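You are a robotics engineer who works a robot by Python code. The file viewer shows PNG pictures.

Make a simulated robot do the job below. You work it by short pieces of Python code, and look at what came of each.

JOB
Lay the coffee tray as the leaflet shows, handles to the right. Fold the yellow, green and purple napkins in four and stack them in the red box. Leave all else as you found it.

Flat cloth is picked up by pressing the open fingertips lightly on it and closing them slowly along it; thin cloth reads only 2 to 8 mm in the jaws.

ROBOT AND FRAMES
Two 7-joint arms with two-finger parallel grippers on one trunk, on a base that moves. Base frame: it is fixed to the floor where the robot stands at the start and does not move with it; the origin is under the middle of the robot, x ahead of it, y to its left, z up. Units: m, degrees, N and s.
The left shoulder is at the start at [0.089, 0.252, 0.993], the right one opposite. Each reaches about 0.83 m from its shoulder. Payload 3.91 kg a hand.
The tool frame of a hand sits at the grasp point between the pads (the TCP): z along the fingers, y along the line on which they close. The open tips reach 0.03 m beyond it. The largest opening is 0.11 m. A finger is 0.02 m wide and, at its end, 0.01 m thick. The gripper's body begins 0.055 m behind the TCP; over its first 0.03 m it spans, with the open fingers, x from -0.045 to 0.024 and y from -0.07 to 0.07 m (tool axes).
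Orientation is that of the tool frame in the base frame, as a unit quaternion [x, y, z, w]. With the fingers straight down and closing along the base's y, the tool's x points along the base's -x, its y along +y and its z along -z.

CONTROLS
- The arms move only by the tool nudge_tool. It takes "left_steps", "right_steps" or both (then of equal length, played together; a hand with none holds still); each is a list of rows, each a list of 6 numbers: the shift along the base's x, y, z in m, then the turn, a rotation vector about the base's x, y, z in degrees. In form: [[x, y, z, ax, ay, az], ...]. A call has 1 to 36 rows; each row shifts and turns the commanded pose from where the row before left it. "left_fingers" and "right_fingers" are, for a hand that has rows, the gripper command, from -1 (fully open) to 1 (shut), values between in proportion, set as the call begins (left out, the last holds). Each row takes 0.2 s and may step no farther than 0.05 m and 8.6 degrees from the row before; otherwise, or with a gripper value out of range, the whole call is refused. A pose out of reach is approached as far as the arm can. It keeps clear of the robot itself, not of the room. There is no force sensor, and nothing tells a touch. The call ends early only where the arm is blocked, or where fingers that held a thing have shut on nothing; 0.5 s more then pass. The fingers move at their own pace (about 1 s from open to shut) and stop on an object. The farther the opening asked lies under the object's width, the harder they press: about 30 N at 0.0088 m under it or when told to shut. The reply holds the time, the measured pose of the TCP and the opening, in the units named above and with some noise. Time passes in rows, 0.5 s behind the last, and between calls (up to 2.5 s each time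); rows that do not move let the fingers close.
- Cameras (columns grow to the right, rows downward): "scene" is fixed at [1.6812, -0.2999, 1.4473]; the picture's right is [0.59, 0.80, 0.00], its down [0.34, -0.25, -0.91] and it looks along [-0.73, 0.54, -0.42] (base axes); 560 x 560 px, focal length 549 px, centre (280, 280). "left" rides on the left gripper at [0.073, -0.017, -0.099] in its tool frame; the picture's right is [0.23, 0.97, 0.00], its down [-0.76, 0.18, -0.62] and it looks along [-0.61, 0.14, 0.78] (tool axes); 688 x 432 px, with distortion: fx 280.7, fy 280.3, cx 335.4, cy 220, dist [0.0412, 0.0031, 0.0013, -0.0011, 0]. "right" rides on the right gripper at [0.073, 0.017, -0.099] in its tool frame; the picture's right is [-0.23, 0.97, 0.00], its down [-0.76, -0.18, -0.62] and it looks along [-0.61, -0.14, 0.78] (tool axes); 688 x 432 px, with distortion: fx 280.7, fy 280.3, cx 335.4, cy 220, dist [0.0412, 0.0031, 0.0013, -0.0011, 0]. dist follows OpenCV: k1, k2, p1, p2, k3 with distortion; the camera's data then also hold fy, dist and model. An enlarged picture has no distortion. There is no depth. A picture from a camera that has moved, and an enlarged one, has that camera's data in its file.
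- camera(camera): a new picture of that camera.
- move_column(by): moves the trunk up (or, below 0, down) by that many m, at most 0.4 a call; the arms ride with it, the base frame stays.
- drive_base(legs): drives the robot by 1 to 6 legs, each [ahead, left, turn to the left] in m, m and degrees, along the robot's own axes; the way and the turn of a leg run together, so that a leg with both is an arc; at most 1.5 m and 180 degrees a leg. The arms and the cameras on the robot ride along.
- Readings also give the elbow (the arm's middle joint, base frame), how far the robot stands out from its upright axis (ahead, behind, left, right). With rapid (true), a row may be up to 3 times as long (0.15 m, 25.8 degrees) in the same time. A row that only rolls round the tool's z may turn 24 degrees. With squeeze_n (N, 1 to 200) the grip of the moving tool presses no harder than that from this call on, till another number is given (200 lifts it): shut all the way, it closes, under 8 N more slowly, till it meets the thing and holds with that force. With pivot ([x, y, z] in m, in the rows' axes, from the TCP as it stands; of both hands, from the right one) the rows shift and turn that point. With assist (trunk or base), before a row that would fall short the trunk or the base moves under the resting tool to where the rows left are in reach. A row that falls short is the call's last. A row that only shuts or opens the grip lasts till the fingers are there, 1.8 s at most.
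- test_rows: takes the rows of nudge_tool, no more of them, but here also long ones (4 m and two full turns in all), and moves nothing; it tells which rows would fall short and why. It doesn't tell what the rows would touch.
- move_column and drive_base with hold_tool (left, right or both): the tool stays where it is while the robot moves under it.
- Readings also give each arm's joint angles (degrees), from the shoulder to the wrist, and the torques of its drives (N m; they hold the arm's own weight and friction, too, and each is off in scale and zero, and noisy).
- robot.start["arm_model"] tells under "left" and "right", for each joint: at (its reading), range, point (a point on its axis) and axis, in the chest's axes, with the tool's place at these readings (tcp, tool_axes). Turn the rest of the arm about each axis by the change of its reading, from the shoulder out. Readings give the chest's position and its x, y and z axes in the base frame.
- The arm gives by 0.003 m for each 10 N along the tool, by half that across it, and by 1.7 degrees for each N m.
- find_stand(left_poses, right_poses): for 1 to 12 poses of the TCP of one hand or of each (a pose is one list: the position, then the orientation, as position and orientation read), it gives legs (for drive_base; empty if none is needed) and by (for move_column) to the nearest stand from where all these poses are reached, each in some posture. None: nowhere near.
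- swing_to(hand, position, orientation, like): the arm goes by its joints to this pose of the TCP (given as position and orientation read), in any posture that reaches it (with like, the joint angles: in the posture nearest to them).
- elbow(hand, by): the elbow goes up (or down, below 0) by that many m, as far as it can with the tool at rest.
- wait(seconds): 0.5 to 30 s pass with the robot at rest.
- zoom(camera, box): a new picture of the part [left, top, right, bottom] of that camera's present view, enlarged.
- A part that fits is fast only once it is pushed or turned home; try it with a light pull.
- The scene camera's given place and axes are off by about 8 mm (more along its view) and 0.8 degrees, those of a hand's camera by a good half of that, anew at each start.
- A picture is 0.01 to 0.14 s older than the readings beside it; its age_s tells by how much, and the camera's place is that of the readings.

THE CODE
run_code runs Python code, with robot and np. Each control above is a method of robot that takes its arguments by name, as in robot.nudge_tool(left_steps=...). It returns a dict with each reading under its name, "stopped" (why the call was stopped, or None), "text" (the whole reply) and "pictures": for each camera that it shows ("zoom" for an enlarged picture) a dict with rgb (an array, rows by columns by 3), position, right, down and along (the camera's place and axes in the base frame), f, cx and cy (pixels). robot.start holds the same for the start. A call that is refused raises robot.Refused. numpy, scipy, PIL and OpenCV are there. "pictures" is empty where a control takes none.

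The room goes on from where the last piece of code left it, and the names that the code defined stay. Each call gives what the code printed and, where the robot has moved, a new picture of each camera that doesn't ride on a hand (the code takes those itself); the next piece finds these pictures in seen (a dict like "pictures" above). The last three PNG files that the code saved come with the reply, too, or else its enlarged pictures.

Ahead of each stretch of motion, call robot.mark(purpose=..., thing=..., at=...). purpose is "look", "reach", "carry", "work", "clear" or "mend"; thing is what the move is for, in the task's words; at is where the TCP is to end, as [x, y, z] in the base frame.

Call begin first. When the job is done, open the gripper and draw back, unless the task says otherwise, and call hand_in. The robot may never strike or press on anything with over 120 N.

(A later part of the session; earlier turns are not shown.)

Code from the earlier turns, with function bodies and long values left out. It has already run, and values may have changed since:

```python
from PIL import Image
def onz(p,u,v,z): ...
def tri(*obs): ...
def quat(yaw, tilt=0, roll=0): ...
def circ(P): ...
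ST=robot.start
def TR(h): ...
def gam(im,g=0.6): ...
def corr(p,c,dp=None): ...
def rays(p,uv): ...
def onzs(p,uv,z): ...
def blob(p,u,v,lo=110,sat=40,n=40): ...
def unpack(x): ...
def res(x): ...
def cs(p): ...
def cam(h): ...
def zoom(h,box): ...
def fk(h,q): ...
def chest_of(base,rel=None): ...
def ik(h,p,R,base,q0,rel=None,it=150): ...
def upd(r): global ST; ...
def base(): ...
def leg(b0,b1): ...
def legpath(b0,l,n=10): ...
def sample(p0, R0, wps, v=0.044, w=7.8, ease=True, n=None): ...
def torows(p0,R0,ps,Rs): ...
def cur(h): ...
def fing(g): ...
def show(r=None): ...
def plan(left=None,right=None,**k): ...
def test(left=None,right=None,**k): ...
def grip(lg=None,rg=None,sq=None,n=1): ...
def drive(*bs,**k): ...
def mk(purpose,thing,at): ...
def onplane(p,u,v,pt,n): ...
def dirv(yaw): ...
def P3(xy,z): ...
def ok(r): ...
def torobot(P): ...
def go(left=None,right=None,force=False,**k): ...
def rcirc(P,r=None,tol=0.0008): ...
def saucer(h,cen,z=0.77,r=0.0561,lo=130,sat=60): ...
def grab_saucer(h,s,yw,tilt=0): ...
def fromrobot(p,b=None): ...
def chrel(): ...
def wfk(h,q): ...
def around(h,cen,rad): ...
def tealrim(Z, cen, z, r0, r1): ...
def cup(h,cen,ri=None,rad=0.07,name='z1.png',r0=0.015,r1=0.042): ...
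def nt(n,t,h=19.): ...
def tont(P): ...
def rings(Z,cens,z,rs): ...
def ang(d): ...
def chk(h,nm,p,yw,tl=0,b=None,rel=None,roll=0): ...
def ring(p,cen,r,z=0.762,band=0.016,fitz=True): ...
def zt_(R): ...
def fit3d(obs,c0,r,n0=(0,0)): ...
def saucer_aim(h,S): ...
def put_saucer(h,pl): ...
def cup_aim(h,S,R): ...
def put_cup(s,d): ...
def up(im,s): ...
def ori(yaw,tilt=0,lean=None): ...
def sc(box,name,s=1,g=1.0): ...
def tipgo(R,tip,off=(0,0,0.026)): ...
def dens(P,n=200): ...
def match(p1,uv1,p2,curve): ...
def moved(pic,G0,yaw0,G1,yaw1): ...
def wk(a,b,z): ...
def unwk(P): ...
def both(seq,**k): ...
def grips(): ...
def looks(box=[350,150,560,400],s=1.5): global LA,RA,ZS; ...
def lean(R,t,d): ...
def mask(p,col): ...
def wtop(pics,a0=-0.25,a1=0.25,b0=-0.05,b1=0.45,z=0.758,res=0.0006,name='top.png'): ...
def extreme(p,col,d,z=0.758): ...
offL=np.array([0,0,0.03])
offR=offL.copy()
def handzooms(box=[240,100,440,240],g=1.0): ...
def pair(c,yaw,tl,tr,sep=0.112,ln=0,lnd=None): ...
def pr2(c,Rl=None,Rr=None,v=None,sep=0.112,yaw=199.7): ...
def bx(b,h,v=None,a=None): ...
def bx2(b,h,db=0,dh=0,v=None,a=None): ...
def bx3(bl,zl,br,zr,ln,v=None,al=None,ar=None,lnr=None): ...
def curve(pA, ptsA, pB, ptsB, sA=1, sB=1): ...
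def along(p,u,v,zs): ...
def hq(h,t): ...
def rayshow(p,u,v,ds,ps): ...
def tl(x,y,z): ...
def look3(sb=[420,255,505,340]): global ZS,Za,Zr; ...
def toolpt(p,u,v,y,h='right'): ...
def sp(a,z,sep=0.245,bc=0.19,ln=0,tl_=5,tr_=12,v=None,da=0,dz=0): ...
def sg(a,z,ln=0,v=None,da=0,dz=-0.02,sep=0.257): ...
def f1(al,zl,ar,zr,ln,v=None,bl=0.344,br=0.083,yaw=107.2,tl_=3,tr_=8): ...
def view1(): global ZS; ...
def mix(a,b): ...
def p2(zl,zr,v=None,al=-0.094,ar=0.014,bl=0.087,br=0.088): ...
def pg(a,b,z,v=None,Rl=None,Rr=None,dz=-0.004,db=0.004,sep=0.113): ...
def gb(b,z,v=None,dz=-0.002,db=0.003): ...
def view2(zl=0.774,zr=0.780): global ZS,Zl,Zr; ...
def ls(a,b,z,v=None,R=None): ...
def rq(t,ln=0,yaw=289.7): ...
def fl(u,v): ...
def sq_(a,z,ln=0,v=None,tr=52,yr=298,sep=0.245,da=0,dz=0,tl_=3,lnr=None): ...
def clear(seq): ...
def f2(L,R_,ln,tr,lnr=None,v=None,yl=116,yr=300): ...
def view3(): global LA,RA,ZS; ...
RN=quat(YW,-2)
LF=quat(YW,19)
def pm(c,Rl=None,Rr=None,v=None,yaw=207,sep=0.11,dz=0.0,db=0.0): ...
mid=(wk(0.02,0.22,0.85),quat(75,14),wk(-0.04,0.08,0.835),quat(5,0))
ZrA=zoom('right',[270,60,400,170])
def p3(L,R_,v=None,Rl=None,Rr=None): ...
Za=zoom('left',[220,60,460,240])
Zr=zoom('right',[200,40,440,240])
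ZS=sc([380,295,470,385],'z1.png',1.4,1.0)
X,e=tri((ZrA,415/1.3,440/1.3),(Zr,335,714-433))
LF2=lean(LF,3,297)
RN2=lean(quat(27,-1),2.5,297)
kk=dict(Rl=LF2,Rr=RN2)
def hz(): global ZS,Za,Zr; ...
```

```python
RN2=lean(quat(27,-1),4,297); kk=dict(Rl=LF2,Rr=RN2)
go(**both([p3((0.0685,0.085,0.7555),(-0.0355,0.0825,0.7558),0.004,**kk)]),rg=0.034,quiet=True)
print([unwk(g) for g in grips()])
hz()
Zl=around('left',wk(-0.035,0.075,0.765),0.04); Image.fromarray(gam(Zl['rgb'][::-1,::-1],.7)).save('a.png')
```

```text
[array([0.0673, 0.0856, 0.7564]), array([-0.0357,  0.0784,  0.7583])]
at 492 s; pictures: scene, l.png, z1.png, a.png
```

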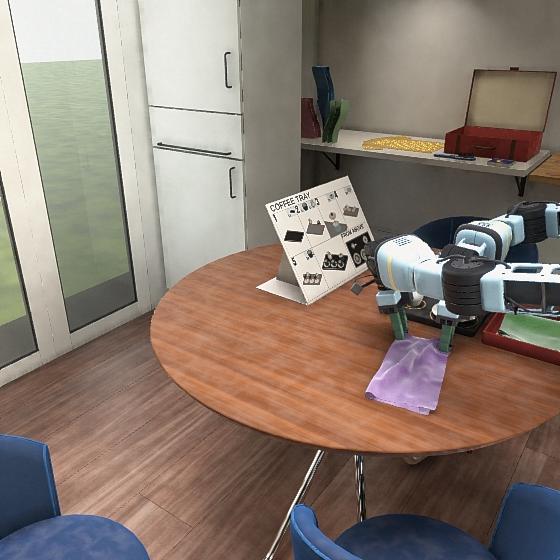

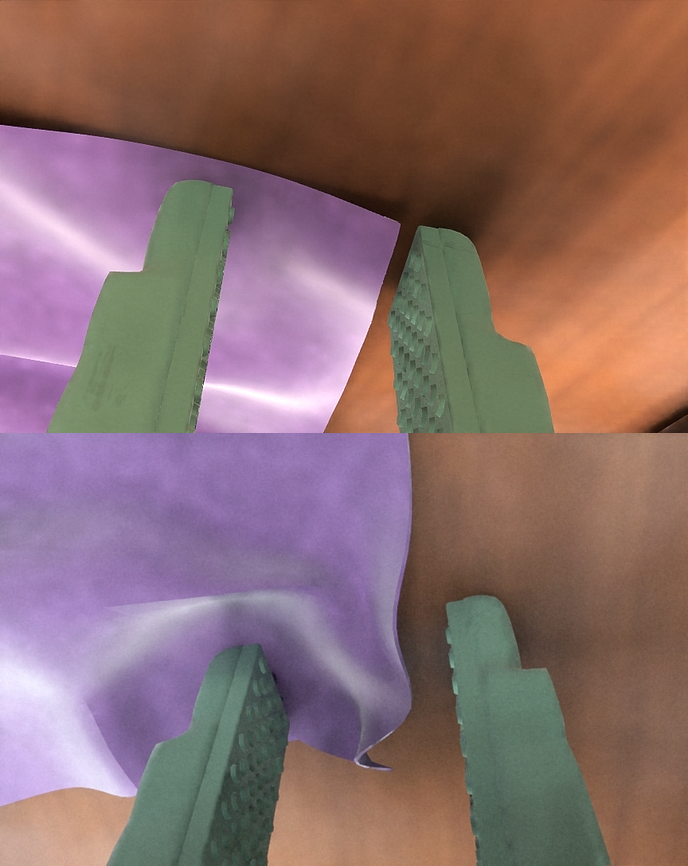

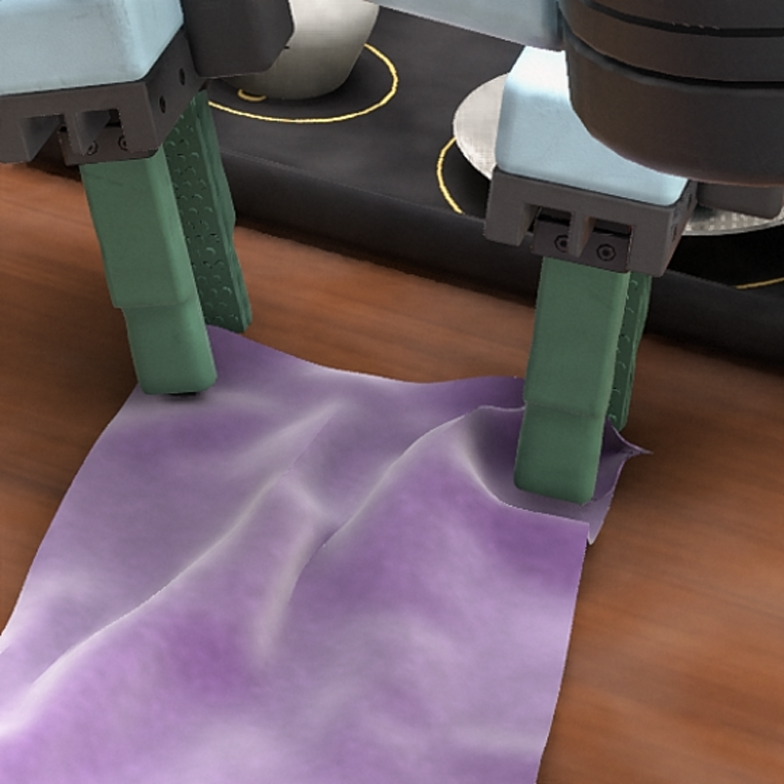

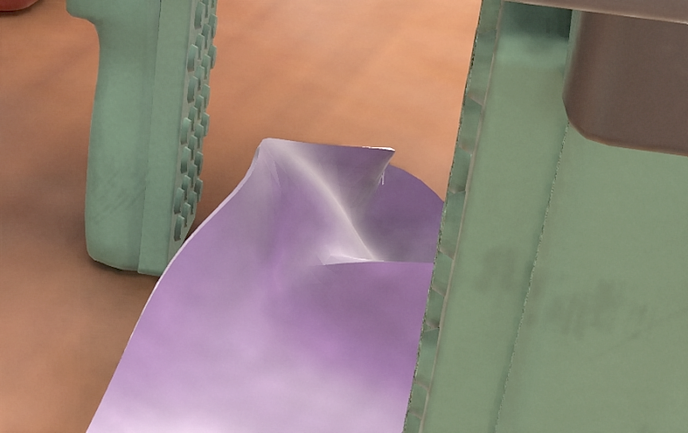

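```python
go(**both([p3((0.0675,0.0855,0.7555),(-0.0355,0.0785,0.7556),0.004,**kk)]),quiet=True)
grip(lg=0.0,rg=0.0,sq=200)
print([unwk(g) for g in grips()])
hz()
Zr2=zoom('right',[270,130,380,230]); Image.fromarray(up(gam(Zr2['rgb'],.7),1.3)).save('a.png')
```

```text
gaps 0.0027 0.0018 None
[array([0.0664, 0.0869, 0.757 ]), array([-0.0362,  0.0774,  0.7584])]
at 498 s; pictures: scene, l.png, z1.png, a.png
```

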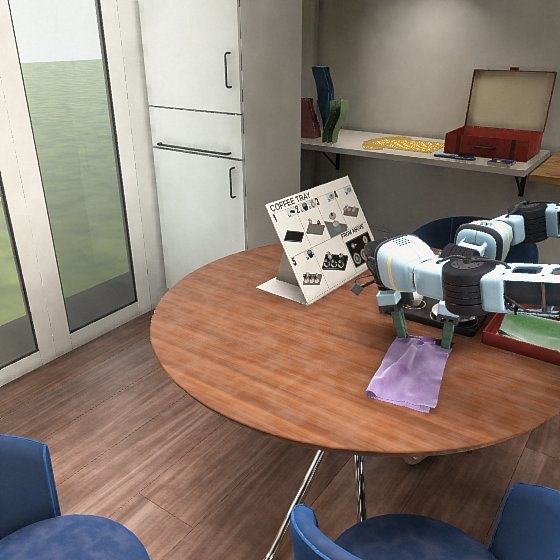

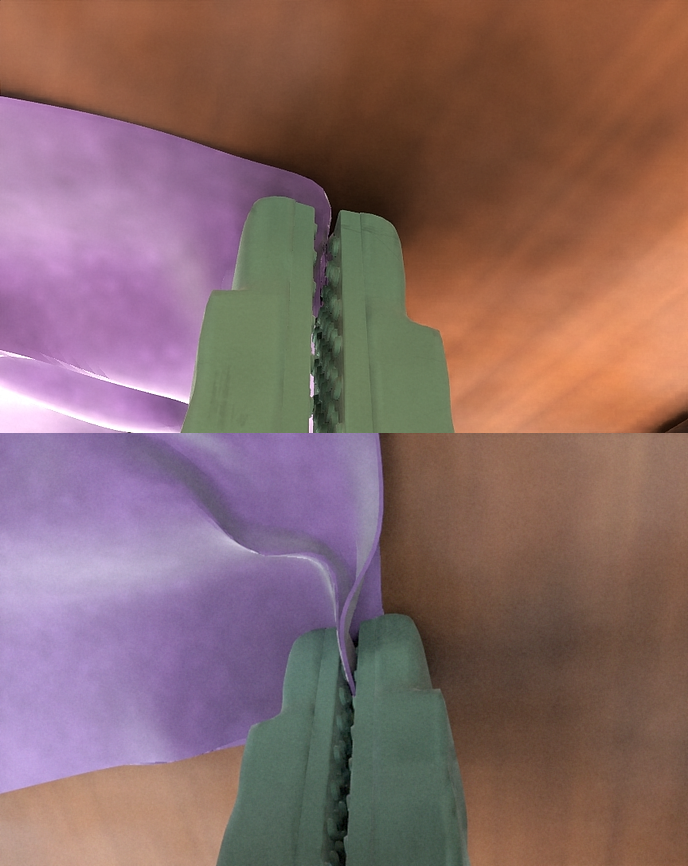

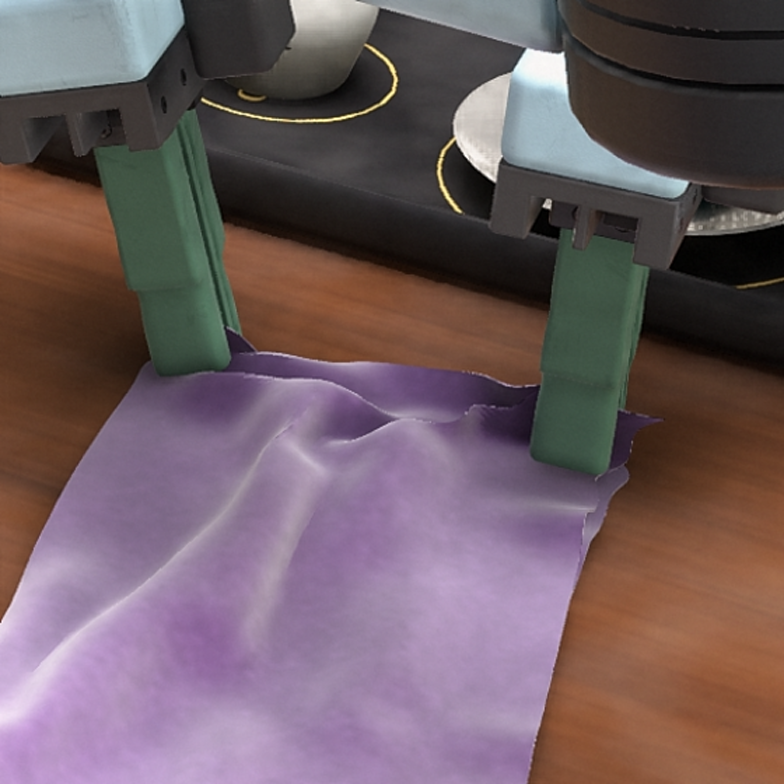

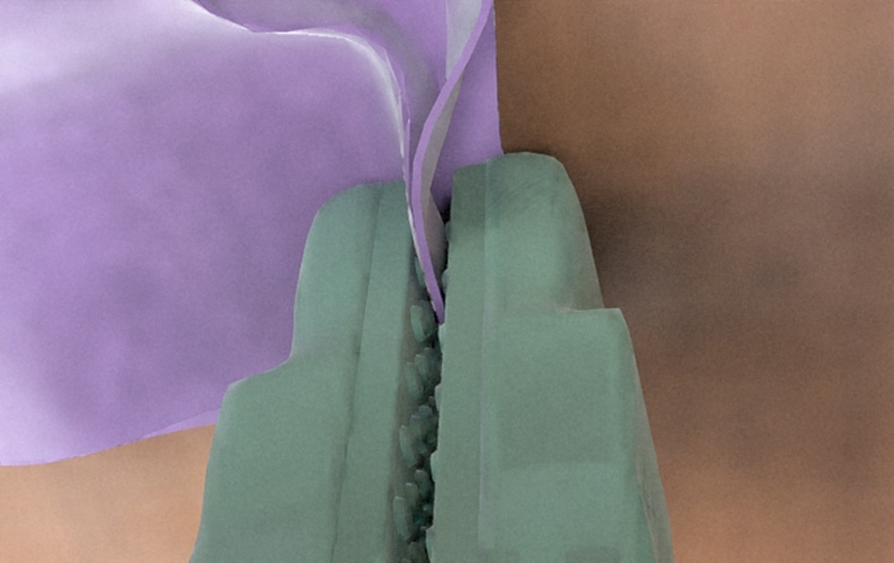

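```python
print(grips())
hz()
```

```text
(array([0.9068, 0.6408, 0.757 ]), array([1.0001, 0.6843, 0.7584]))
at 498 s; pictures: l.png, z1.png
```

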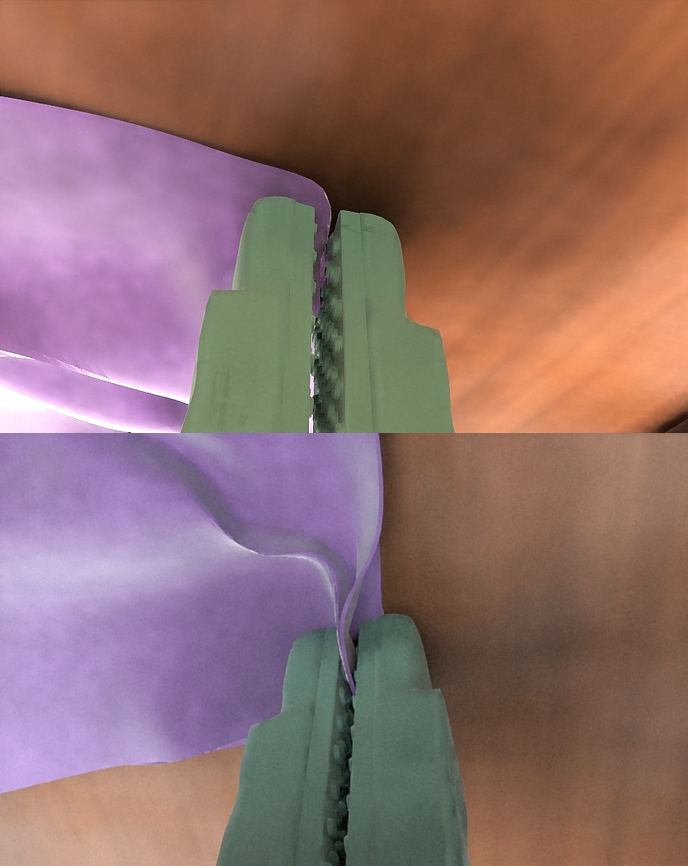

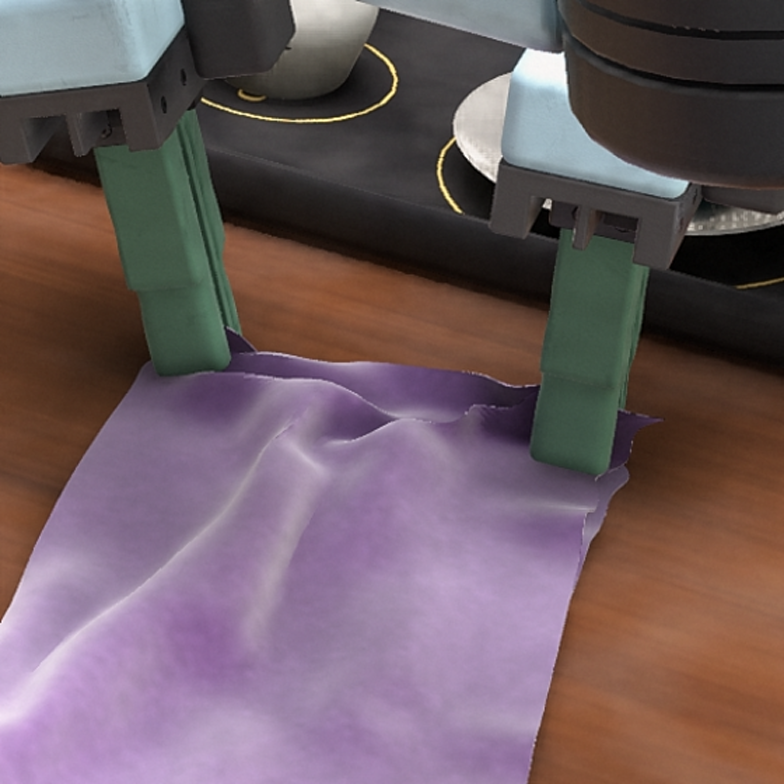

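```python
Z1=zoom('right',[270,120,390,220]); Image.fromarray(gam(Z1['rgb'],.8)).save('a.png')
Z2=zoom('right',[150,0,500,260]); Image.fromarray(gam(Z2['rgb'],.8)).save('b.png')
ZS=sc([425,325,470,370],'z1.png',1.4,0.8)
print(ST['text'])
print(offL,offR)
```

```text
time_s: 498.0
left_position: [0.8975, 0.6377, 0.7854]
left_orientation: [-0.237, 0.957, 0.013, 0.165]
left_finger_gap: 0.0027
left_joint angles: [109.1, 5.6, -87.5, 45.1, 92.4, -97.4, -131.8]
left_joint torques: [16.25, -0.82, 3.77, 1.1, -0.05, -0.04, -0.08]
left_elbow: [1.1329, 0.5401, 1.01]
right_position: [0.9996, 0.6865, 0.7883]
right_orientation: [-0.234, 0.972, -0.037, 0.0]
right_finger_gap: 0.0018
right_joint angles: [107.9, 2.9, -91.0, 83.2, -102.7, 82.7, 73.1]
right_joint torques: [17.12, 0.02, 6.08, 0.29, 0.11, -0.16, -0.08]
right_elbow: [0.9711, 1.0061, 1.0019]
left joints allow a turn about the tool's z of: [40.0, -300.0]
right joints allow a turn about the tool's z of: [100.0, -240.0]
trunk travel left (down, up): [-0.342, 0.172]
robot x, y, heading: [1.4276, 0.9118, -160.3]
stands out: [0.72, 0.31, 0.32, 0.32]
chest position: [1.3732, 0.8952, 1.0892]
chest axes: [[-0.8066, -0.285, -0.5178], [0.3331, -0.9429, 0.0001], [-0.4883, -0.1724, 0.8555]]
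[0.   0.   0.03] [0.   0.   0.03]
at 498 s; pictures: a.png, b.png, z1.png
```

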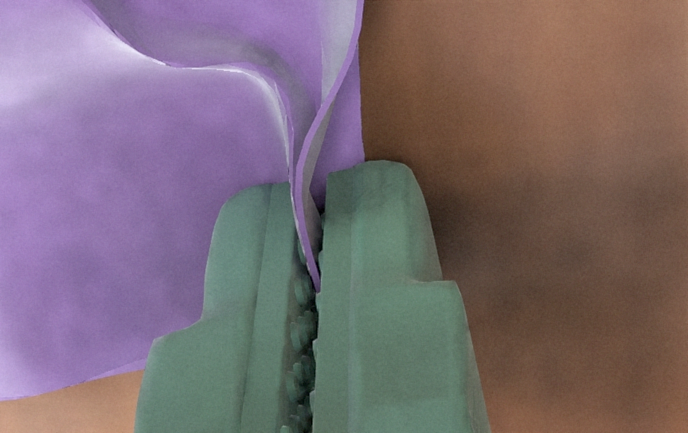

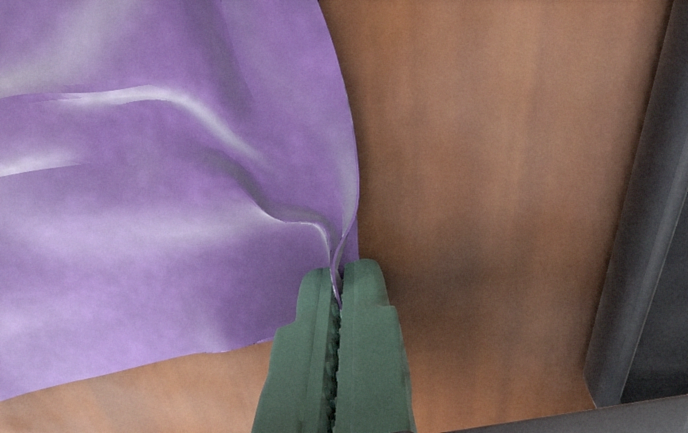

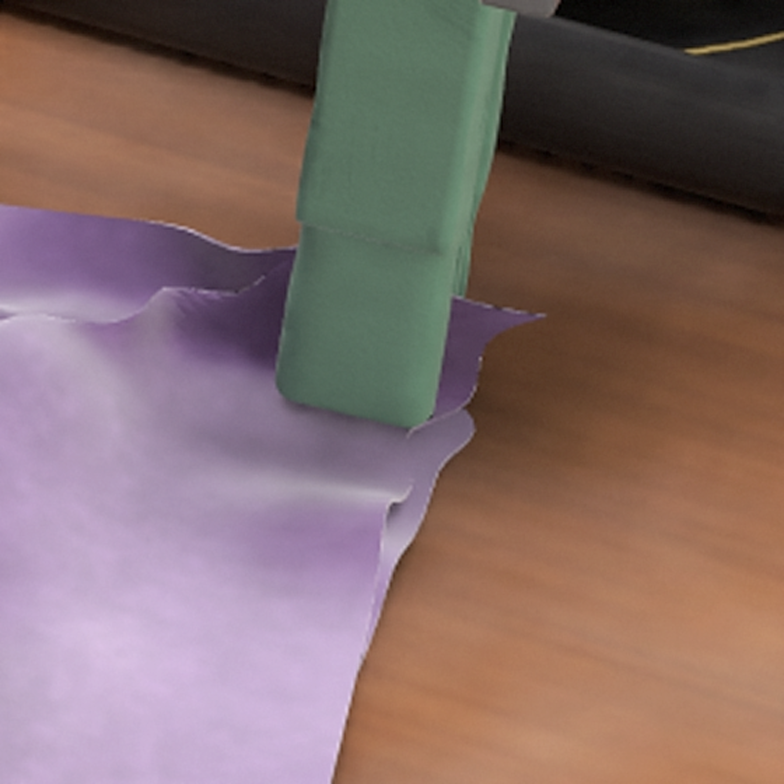

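```python
pc,Rc=cur('right'); print('cmd tip',unwk(pc+Rc.apply(offR)), ST['right_joint torques'])
RN3=lean(quat(27,-1),2.5,297)
tip=wk(-0.0362,0.0790,0.7552)
mk('mend','purple napkin: lower layer missed by the pinch',tipgo(RN3,tip,offR))
go(right=[(tipgo(RN3,tip,offR),RN3)],quiet=True)
print(unwk(grips()[1]),ST['right_joint torques'])
grip(rg=0.032)
print(unwk(grips()[1]),ST['right_joint torques'])
Z2=zoom('right',[170,40,470,260]); Image.fromarray(gam(Z2['rgb'],.8)).save('b.png')
ZS=sc([400,310,470,380],'z1.png',1.4,0.8)
```

```text
cmd tip [-0.0355  0.0785  0.7556] [17.12, 0.02, 6.08, 0.29, 0.11, -0.16, -0.08]
[-0.0363  0.0779  0.7584] [17.61, -0.88, 6.03, 0.3, 0.29, -0.19, -0.03]
gaps 0.0027 0.0317 None
[-0.0369  0.0781  0.7579] [17.6, -0.38, 6.45, 0.23, 0.11, -0.22, -0.05]
at 499 s; pictures: scene, b.png, z1.png
```

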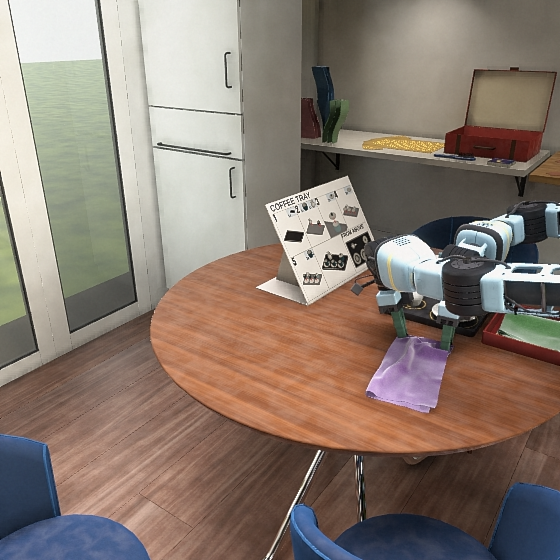

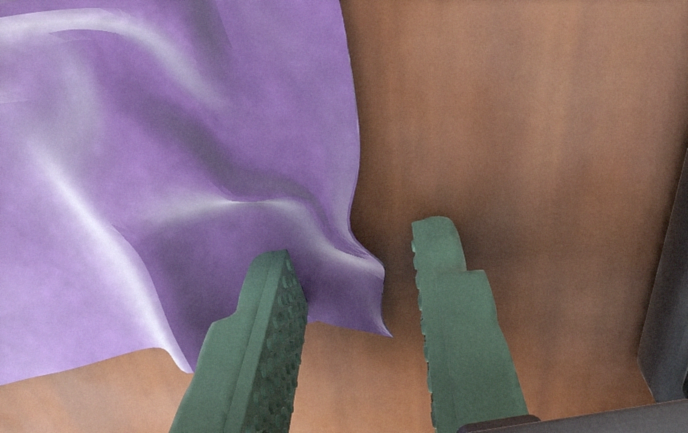

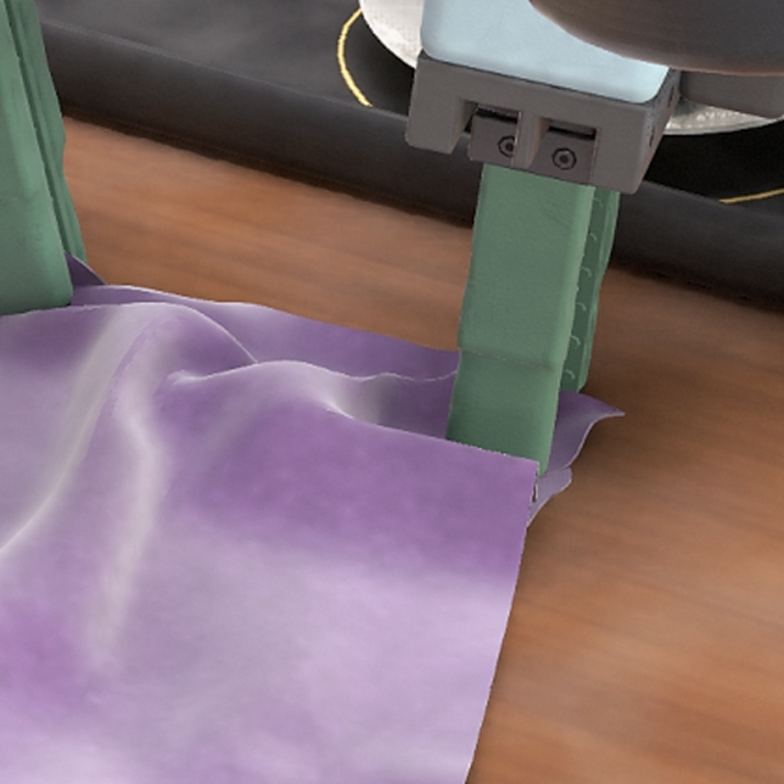

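```python
RN4=lean(quat(27,-1),4.5,297)
d=dirv(297)
tip=wk(-0.0362,0.0790,0.7558)+d*0.016
mk('mend','purple napkin: take both layers',tipgo(RN4,tip,offR))
go(right=[(tipgo(RN4,wk(-0.0362,0.0790,0.7558)+d*0.003,offR),RN4,0.02),(tipgo(RN4,tip,offR),RN4,0.005)],quiet=True)
print(unwk(grips()[1]),ST['right_joint torques'])
Z2=zoom('right',[170,40,470,260]); Image.fromarray(gam(Z2['rgb'],.8)).save('b.png')
ZS=sc([400,310,470,380],'z1.png',1.4,0.8)
```

```text
[-0.0379  0.0896  0.7584] [16.19, -3.88, 7.36, 1.42, 0.69, -1.92, 0.0]
at 501 s; pictures: scene, b.png, z1.png
```

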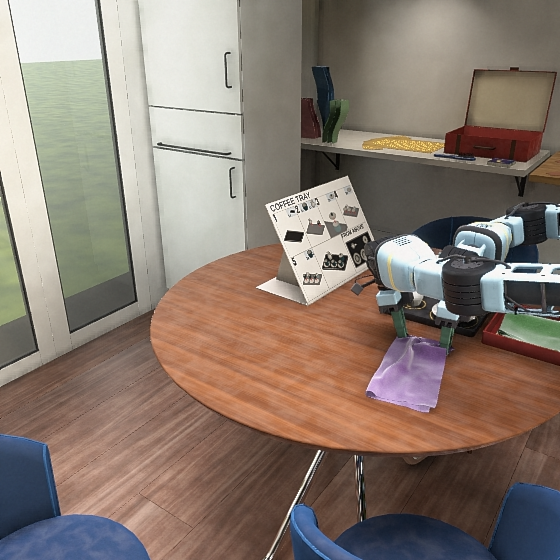

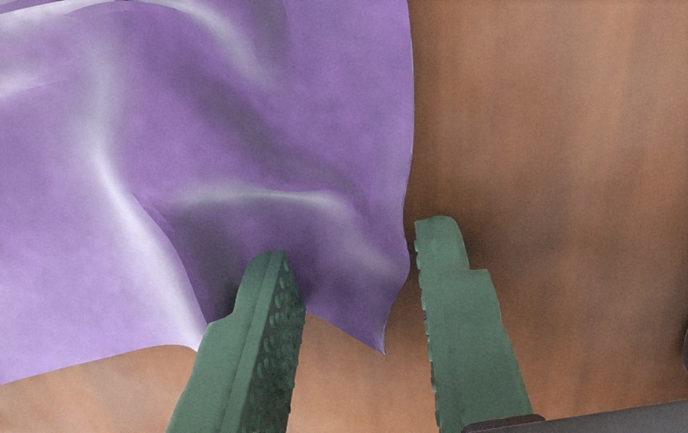

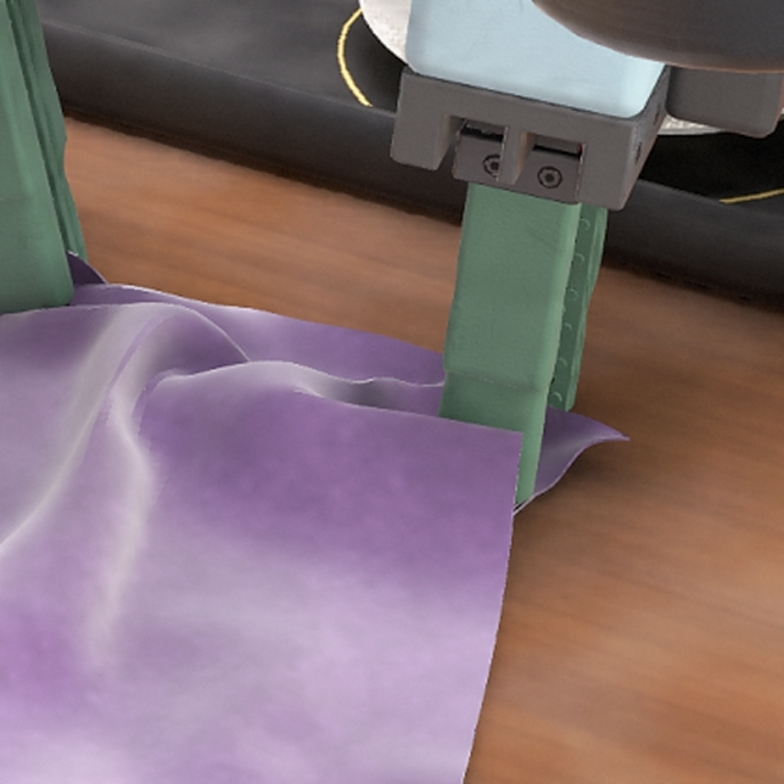

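```python
p,R=TR('right'); z=R.apply([0,0,1]); print('lean',np.degrees(np.arcsin(z@dirv(297))),np.degrees(np.arcsin(z@dirv(207))))
Z1=zoom('right',[280,110,400,230]); im=Z1['rgb']; Image.fromarray(up(gam(im,.7),1.6)).save('a.png')
ZS=sc([430,335,470,375],'z1.png',1.4,0.7)
Z3=cam('left'); Image.fromarray(Z3['rgb']).save('b.png')
```

```text
lean 3.565618357748897 0.8531501845592984
at 501 s; pictures: a.png, z1.png, b.png
```

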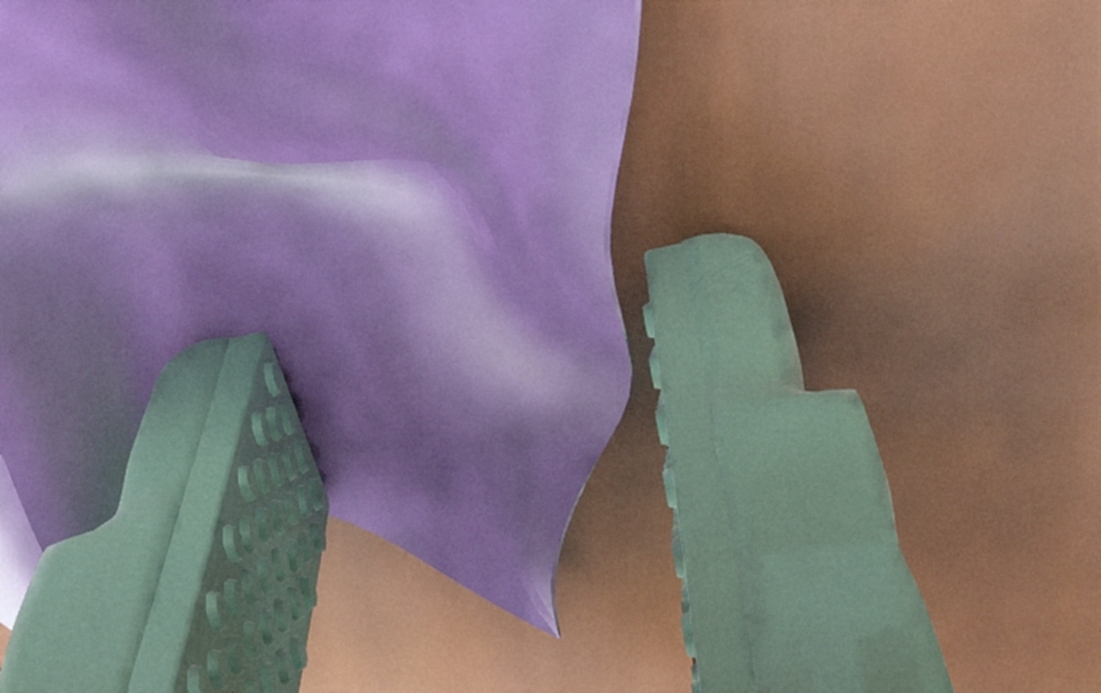

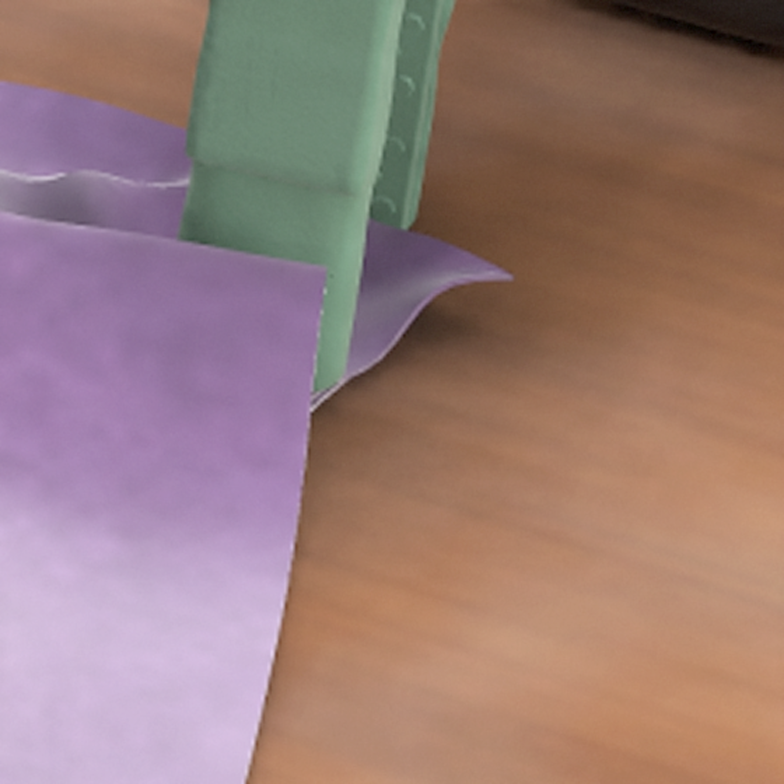

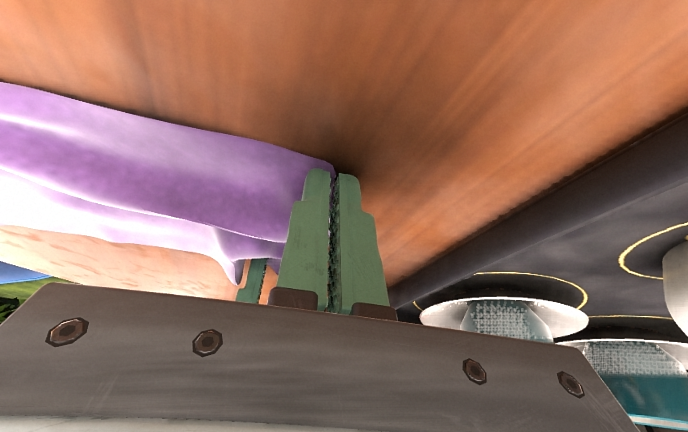

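```python
mk('mend','purple napkin: bring the two corners level',tipgo(RN4,wk(-0.038,0.098,0.772),offR))
grip(rg=0.0,sq=200)
go(right=[(tipgo(RN4,wk(-0.038,0.098,0.772),offR),RN4,0.03)],quiet=True)
print(unwk(grips()[1]),ST['right_finger_gap'])
Z2=zoom('right',[170,40,470,260]); Image.fromarray(gam(Z2['rgb'],.8)).save('b.png')
ZS=sc([400,310,470,380],'z1.png',1.4,0.8)
```

```text
gaps 0.0027 0.0019 None
[-0.039   0.0974  0.7722] 0.0019
at 502 s; pictures: scene, b.png, z1.png
```

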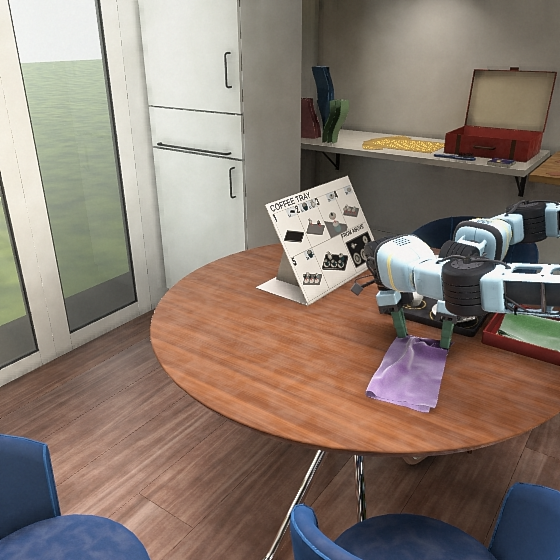

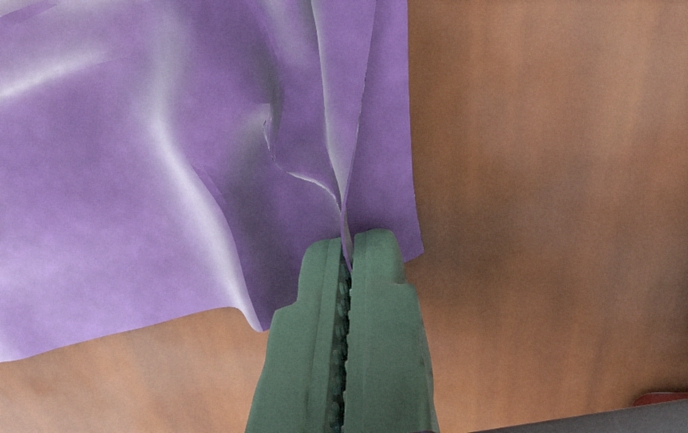

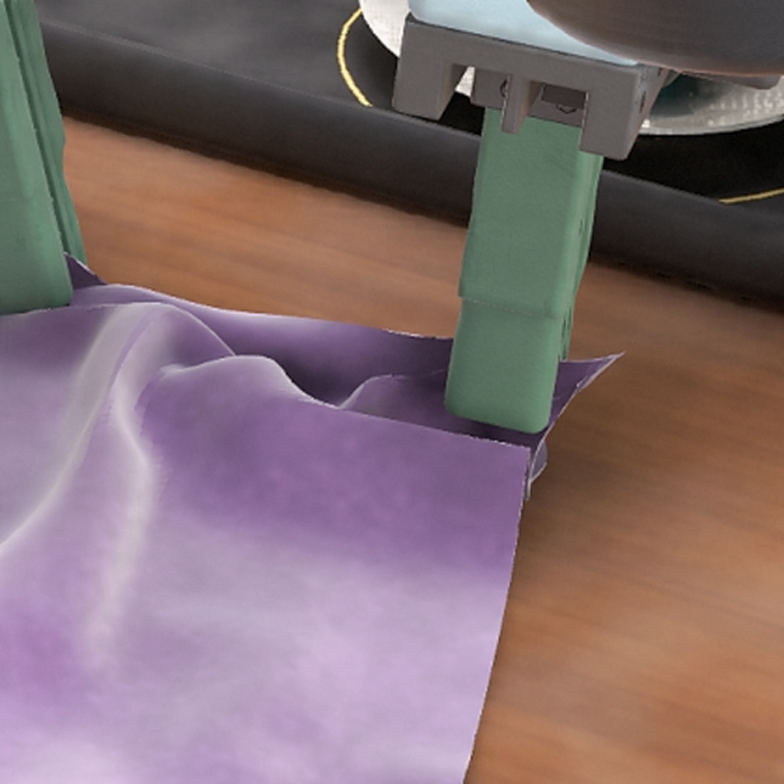

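```python
for uv in [(407,5),(409,100),(413,200),(423,255),(408,263),(240,308),(100,340)]:
    print(uv,unwk(onz(Z2,*uv,0.758)),unwk(onz(Z2,*uv,0.764)))
print(unwk(onz(ZS,546,468,0.755)),unwk(onz(ZS,546,468,0.762)))
print('T corner',unwk(onz(ZS,622,353,0.79)))
Z1=zoom('right',[280,110,400,200]); Image.fromarray(up(gam(Z1['rgb'],.7),1.4)).save('a.png')
ZS2=sc([430,335,470,375],'z1.png',1.4,0.7)
```

```text
(407, 5) [0.018 0.081 0.758] [0.0186 0.0807 0.764 ]
(409, 100) [-0.0018  0.0817  0.758 ] [-0.0002  0.0814  0.764 ]
(413, 200) [-0.0272  0.0821  0.758 ] [-0.0247  0.0818  0.764 ]
(423, 255) [-0.0441  0.0802  0.758 ] [-0.0408  0.0799  0.764 ]
(408, 263) [-0.0465  0.0847  0.758 ] [-0.0431  0.0842  0.764 ]
(240, 308) [-0.0602  0.1394  0.758 ] [-0.0562  0.1367  0.764 ]
(100, 340) [-0.0714  0.1927  0.758 ] [-0.067   0.1878  0.764 ]
[-0.1026  0.131   0.755 ] [-0.105  0.142  0.762]
T corner [-0.1148  0.1172  0.79  ]
at 502 s; pictures: a.png, z1.png
```

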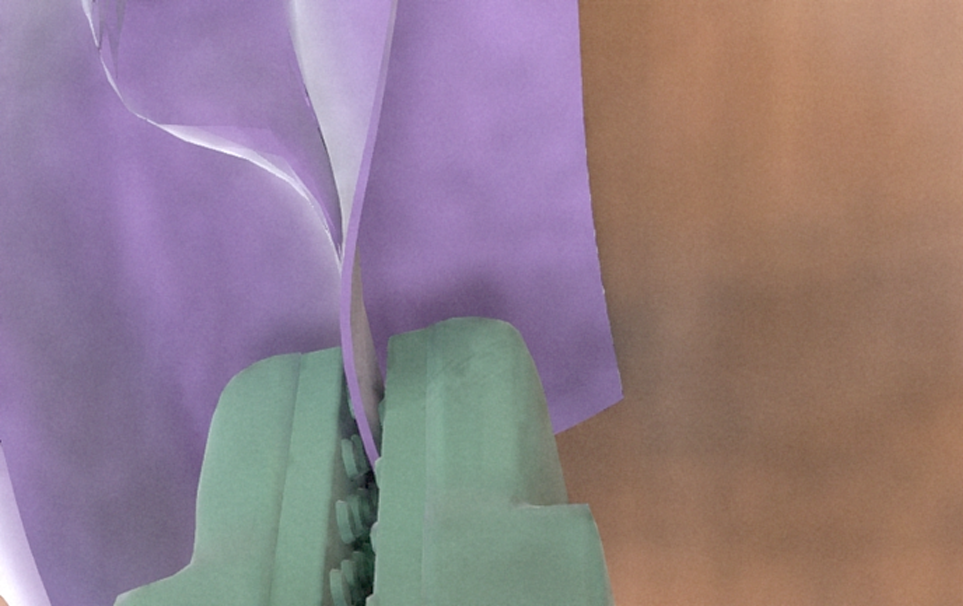

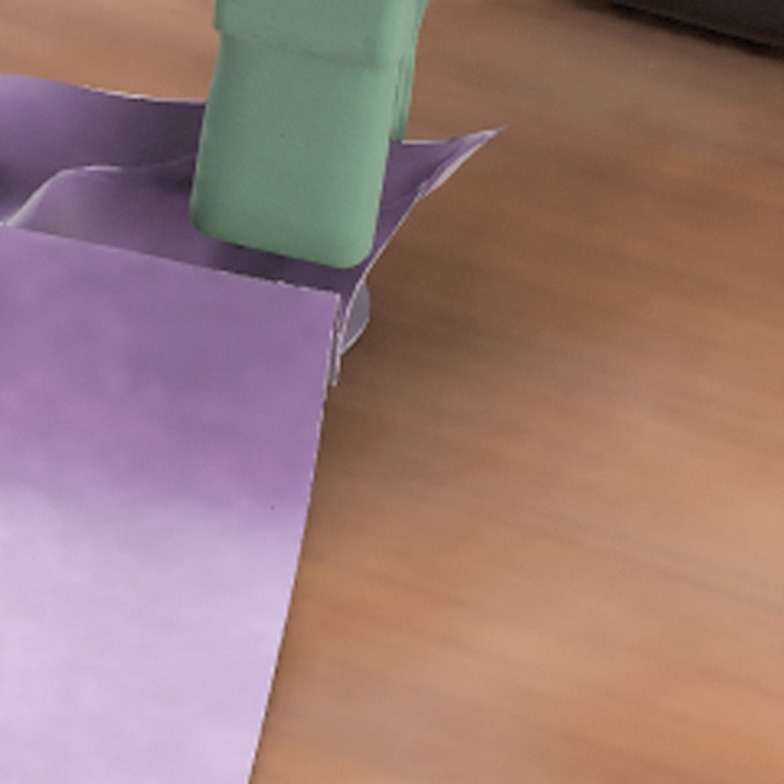

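```python
RN5=lean(quat(27,-1),2,297)
mk('mend','purple napkin: set the top corner level on the lower one',tipgo(RN5,wk(-0.0365,0.1045,0.757),offR))
go(right=[(tipgo(RN5,wk(-0.037,0.1045,0.767),offR),RN5,0.015),(tipgo(RN5,wk(-0.0365,0.1045,0.757),offR),RN5,0.01)],quiet=True)
print(unwk(grips()[1]),ST['right_finger_gap'])
Z2=zoom('right',[170,40,470,260]); Image.fromarray(gam(Z2['rgb'],.8)).save('b.png')
ZS=sc([400,310,470,380],'z1.png',1.4,0.8)
```

```text
[-0.0379  0.1038  0.7589] 0.0019
at 503 s; pictures: scene, b.png, z1.png
```

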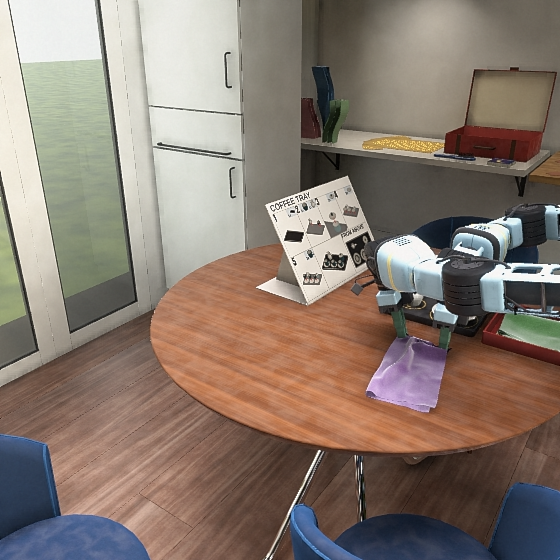

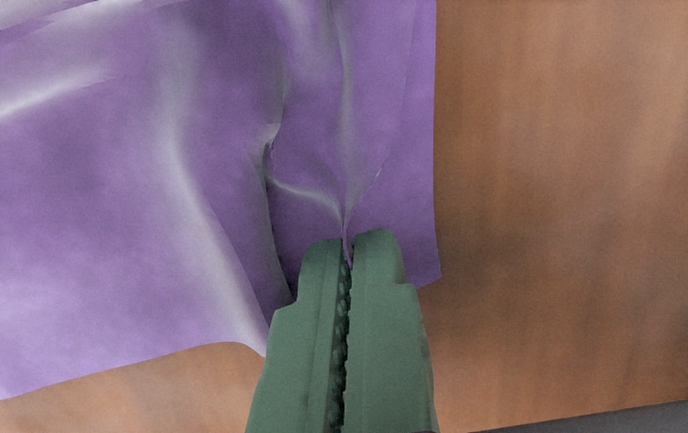

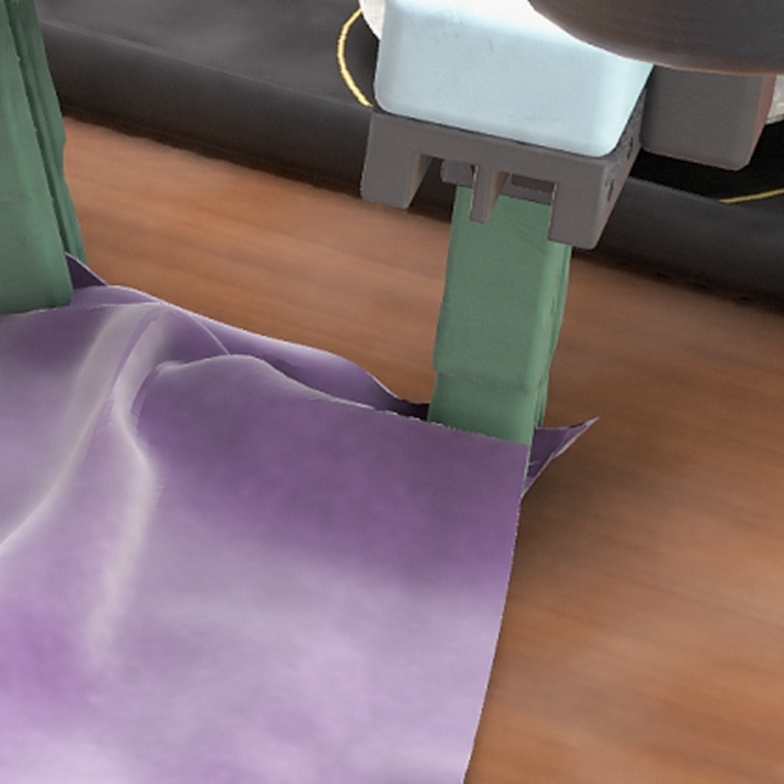

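```python
RN6=lean(quat(27,-1),2.5,297)
tip=wk(-0.0345,0.0875,0.757)
mk('mend','purple napkin: open round both layers',tipgo(RN6,tip,offR))
go(right=[(tipgo(RN6,tip,offR),RN6,0.006)],rg=0.035,quiet=True)
print(unwk(grips()[1]),ST['right_finger_gap'],ST['right_joint torques'])
Z2=zoom('right',[170,40,470,260]); Image.fromarray(gam(Z2['rgb'],.8)).save('b.png')
ZS=sc([400,310,470,380],'z1.png',1.4,0.8)
```

```text
[-0.0356  0.0877  0.7592] 0.0346 [17.53, 0.44, 6.9, 0.38, 0.19, 0.0, -0.14]
at 504 s; pictures: scene, b.png, z1.png
```

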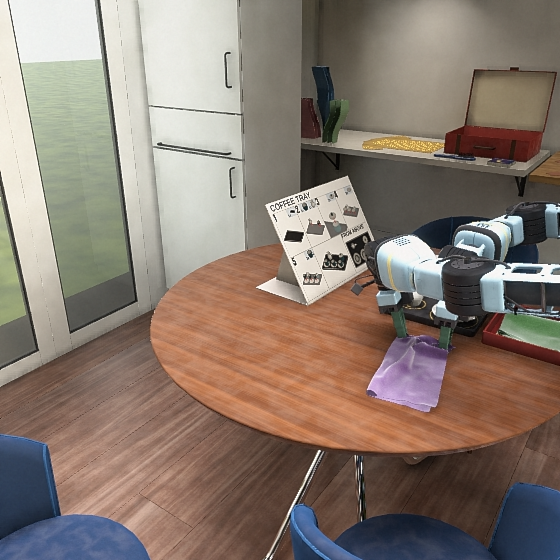

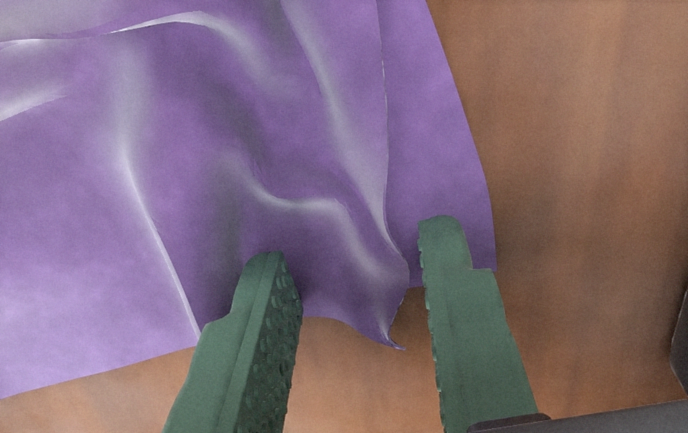

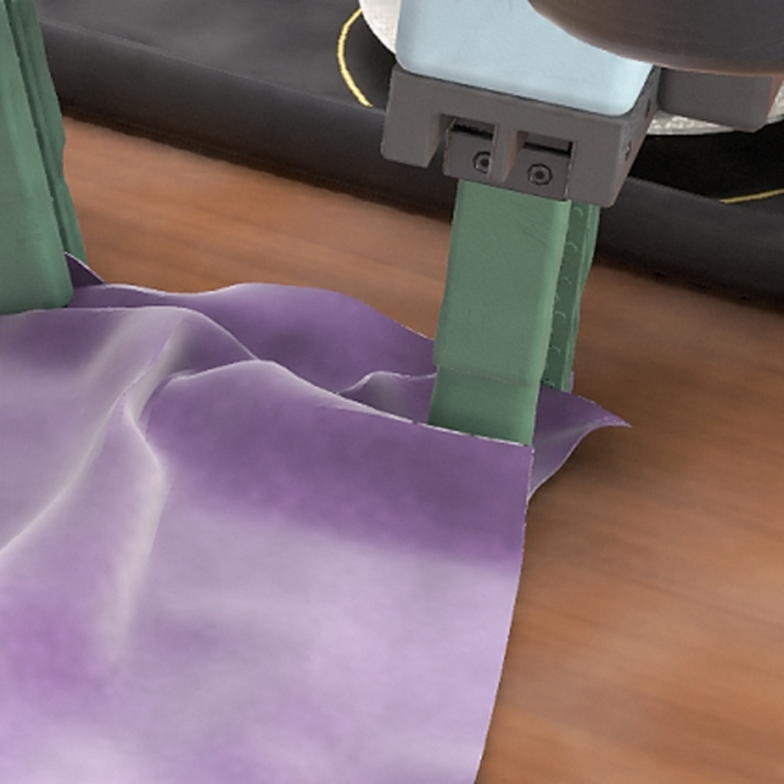

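```python
for uv in [(428,5),(470,120),(495,200),(495,265),(410,288)]: print(uv,unwk(onz(Z2,*uv,0.758)))
tip=wk(-0.0345,0.0875,0.764)
mk('mend','purple napkin: draw the top corner level with the lower',tipgo(RN6,wk(-0.033,0.076,0.764),offR))
go(right=[(tipgo(RN6,tip,offR),RN6)],quiet=True)
grip(rg=0.0,sq=200)
Z2=zoom('right',[170,40,470,260]); Image.fromarray(gam(Z2['rgb'],.8)).save('a.png')
go(right=[(tipgo(RN6,wk(-0.033,0.076,0.764),offR),RN6,0.012)],quiet=True)
print(unwk(grips()[1]),ST['right_finger_gap'],ST['right_joint torques'])
Z2=zoom('right',[170,40,470,260]); Image.fromarray(gam(Z2['rgb'],.8)).save('b.png')
ZS=sc([400,310,470,380],'z1.png',1.4,0.8)
```

```text
(428, 5) [0.0224 0.0663 0.758 ]
(470, 120) [-0.0006  0.0577  0.758 ]
(495, 200) [-0.02    0.0516  0.758 ]
(495, 265) [-0.0382  0.051   0.758 ]
(410, 288) [-0.0438  0.0739  0.758 ]
gaps 0.0026 0.0018 None
[-0.0336  0.075   0.7639] 0.0018 [20.36, -0.28, 8.24, 0.7, 0.17, 0.04, -0.04]
at 506 s; pictures: scene, a.png, b.png, z1.png
```

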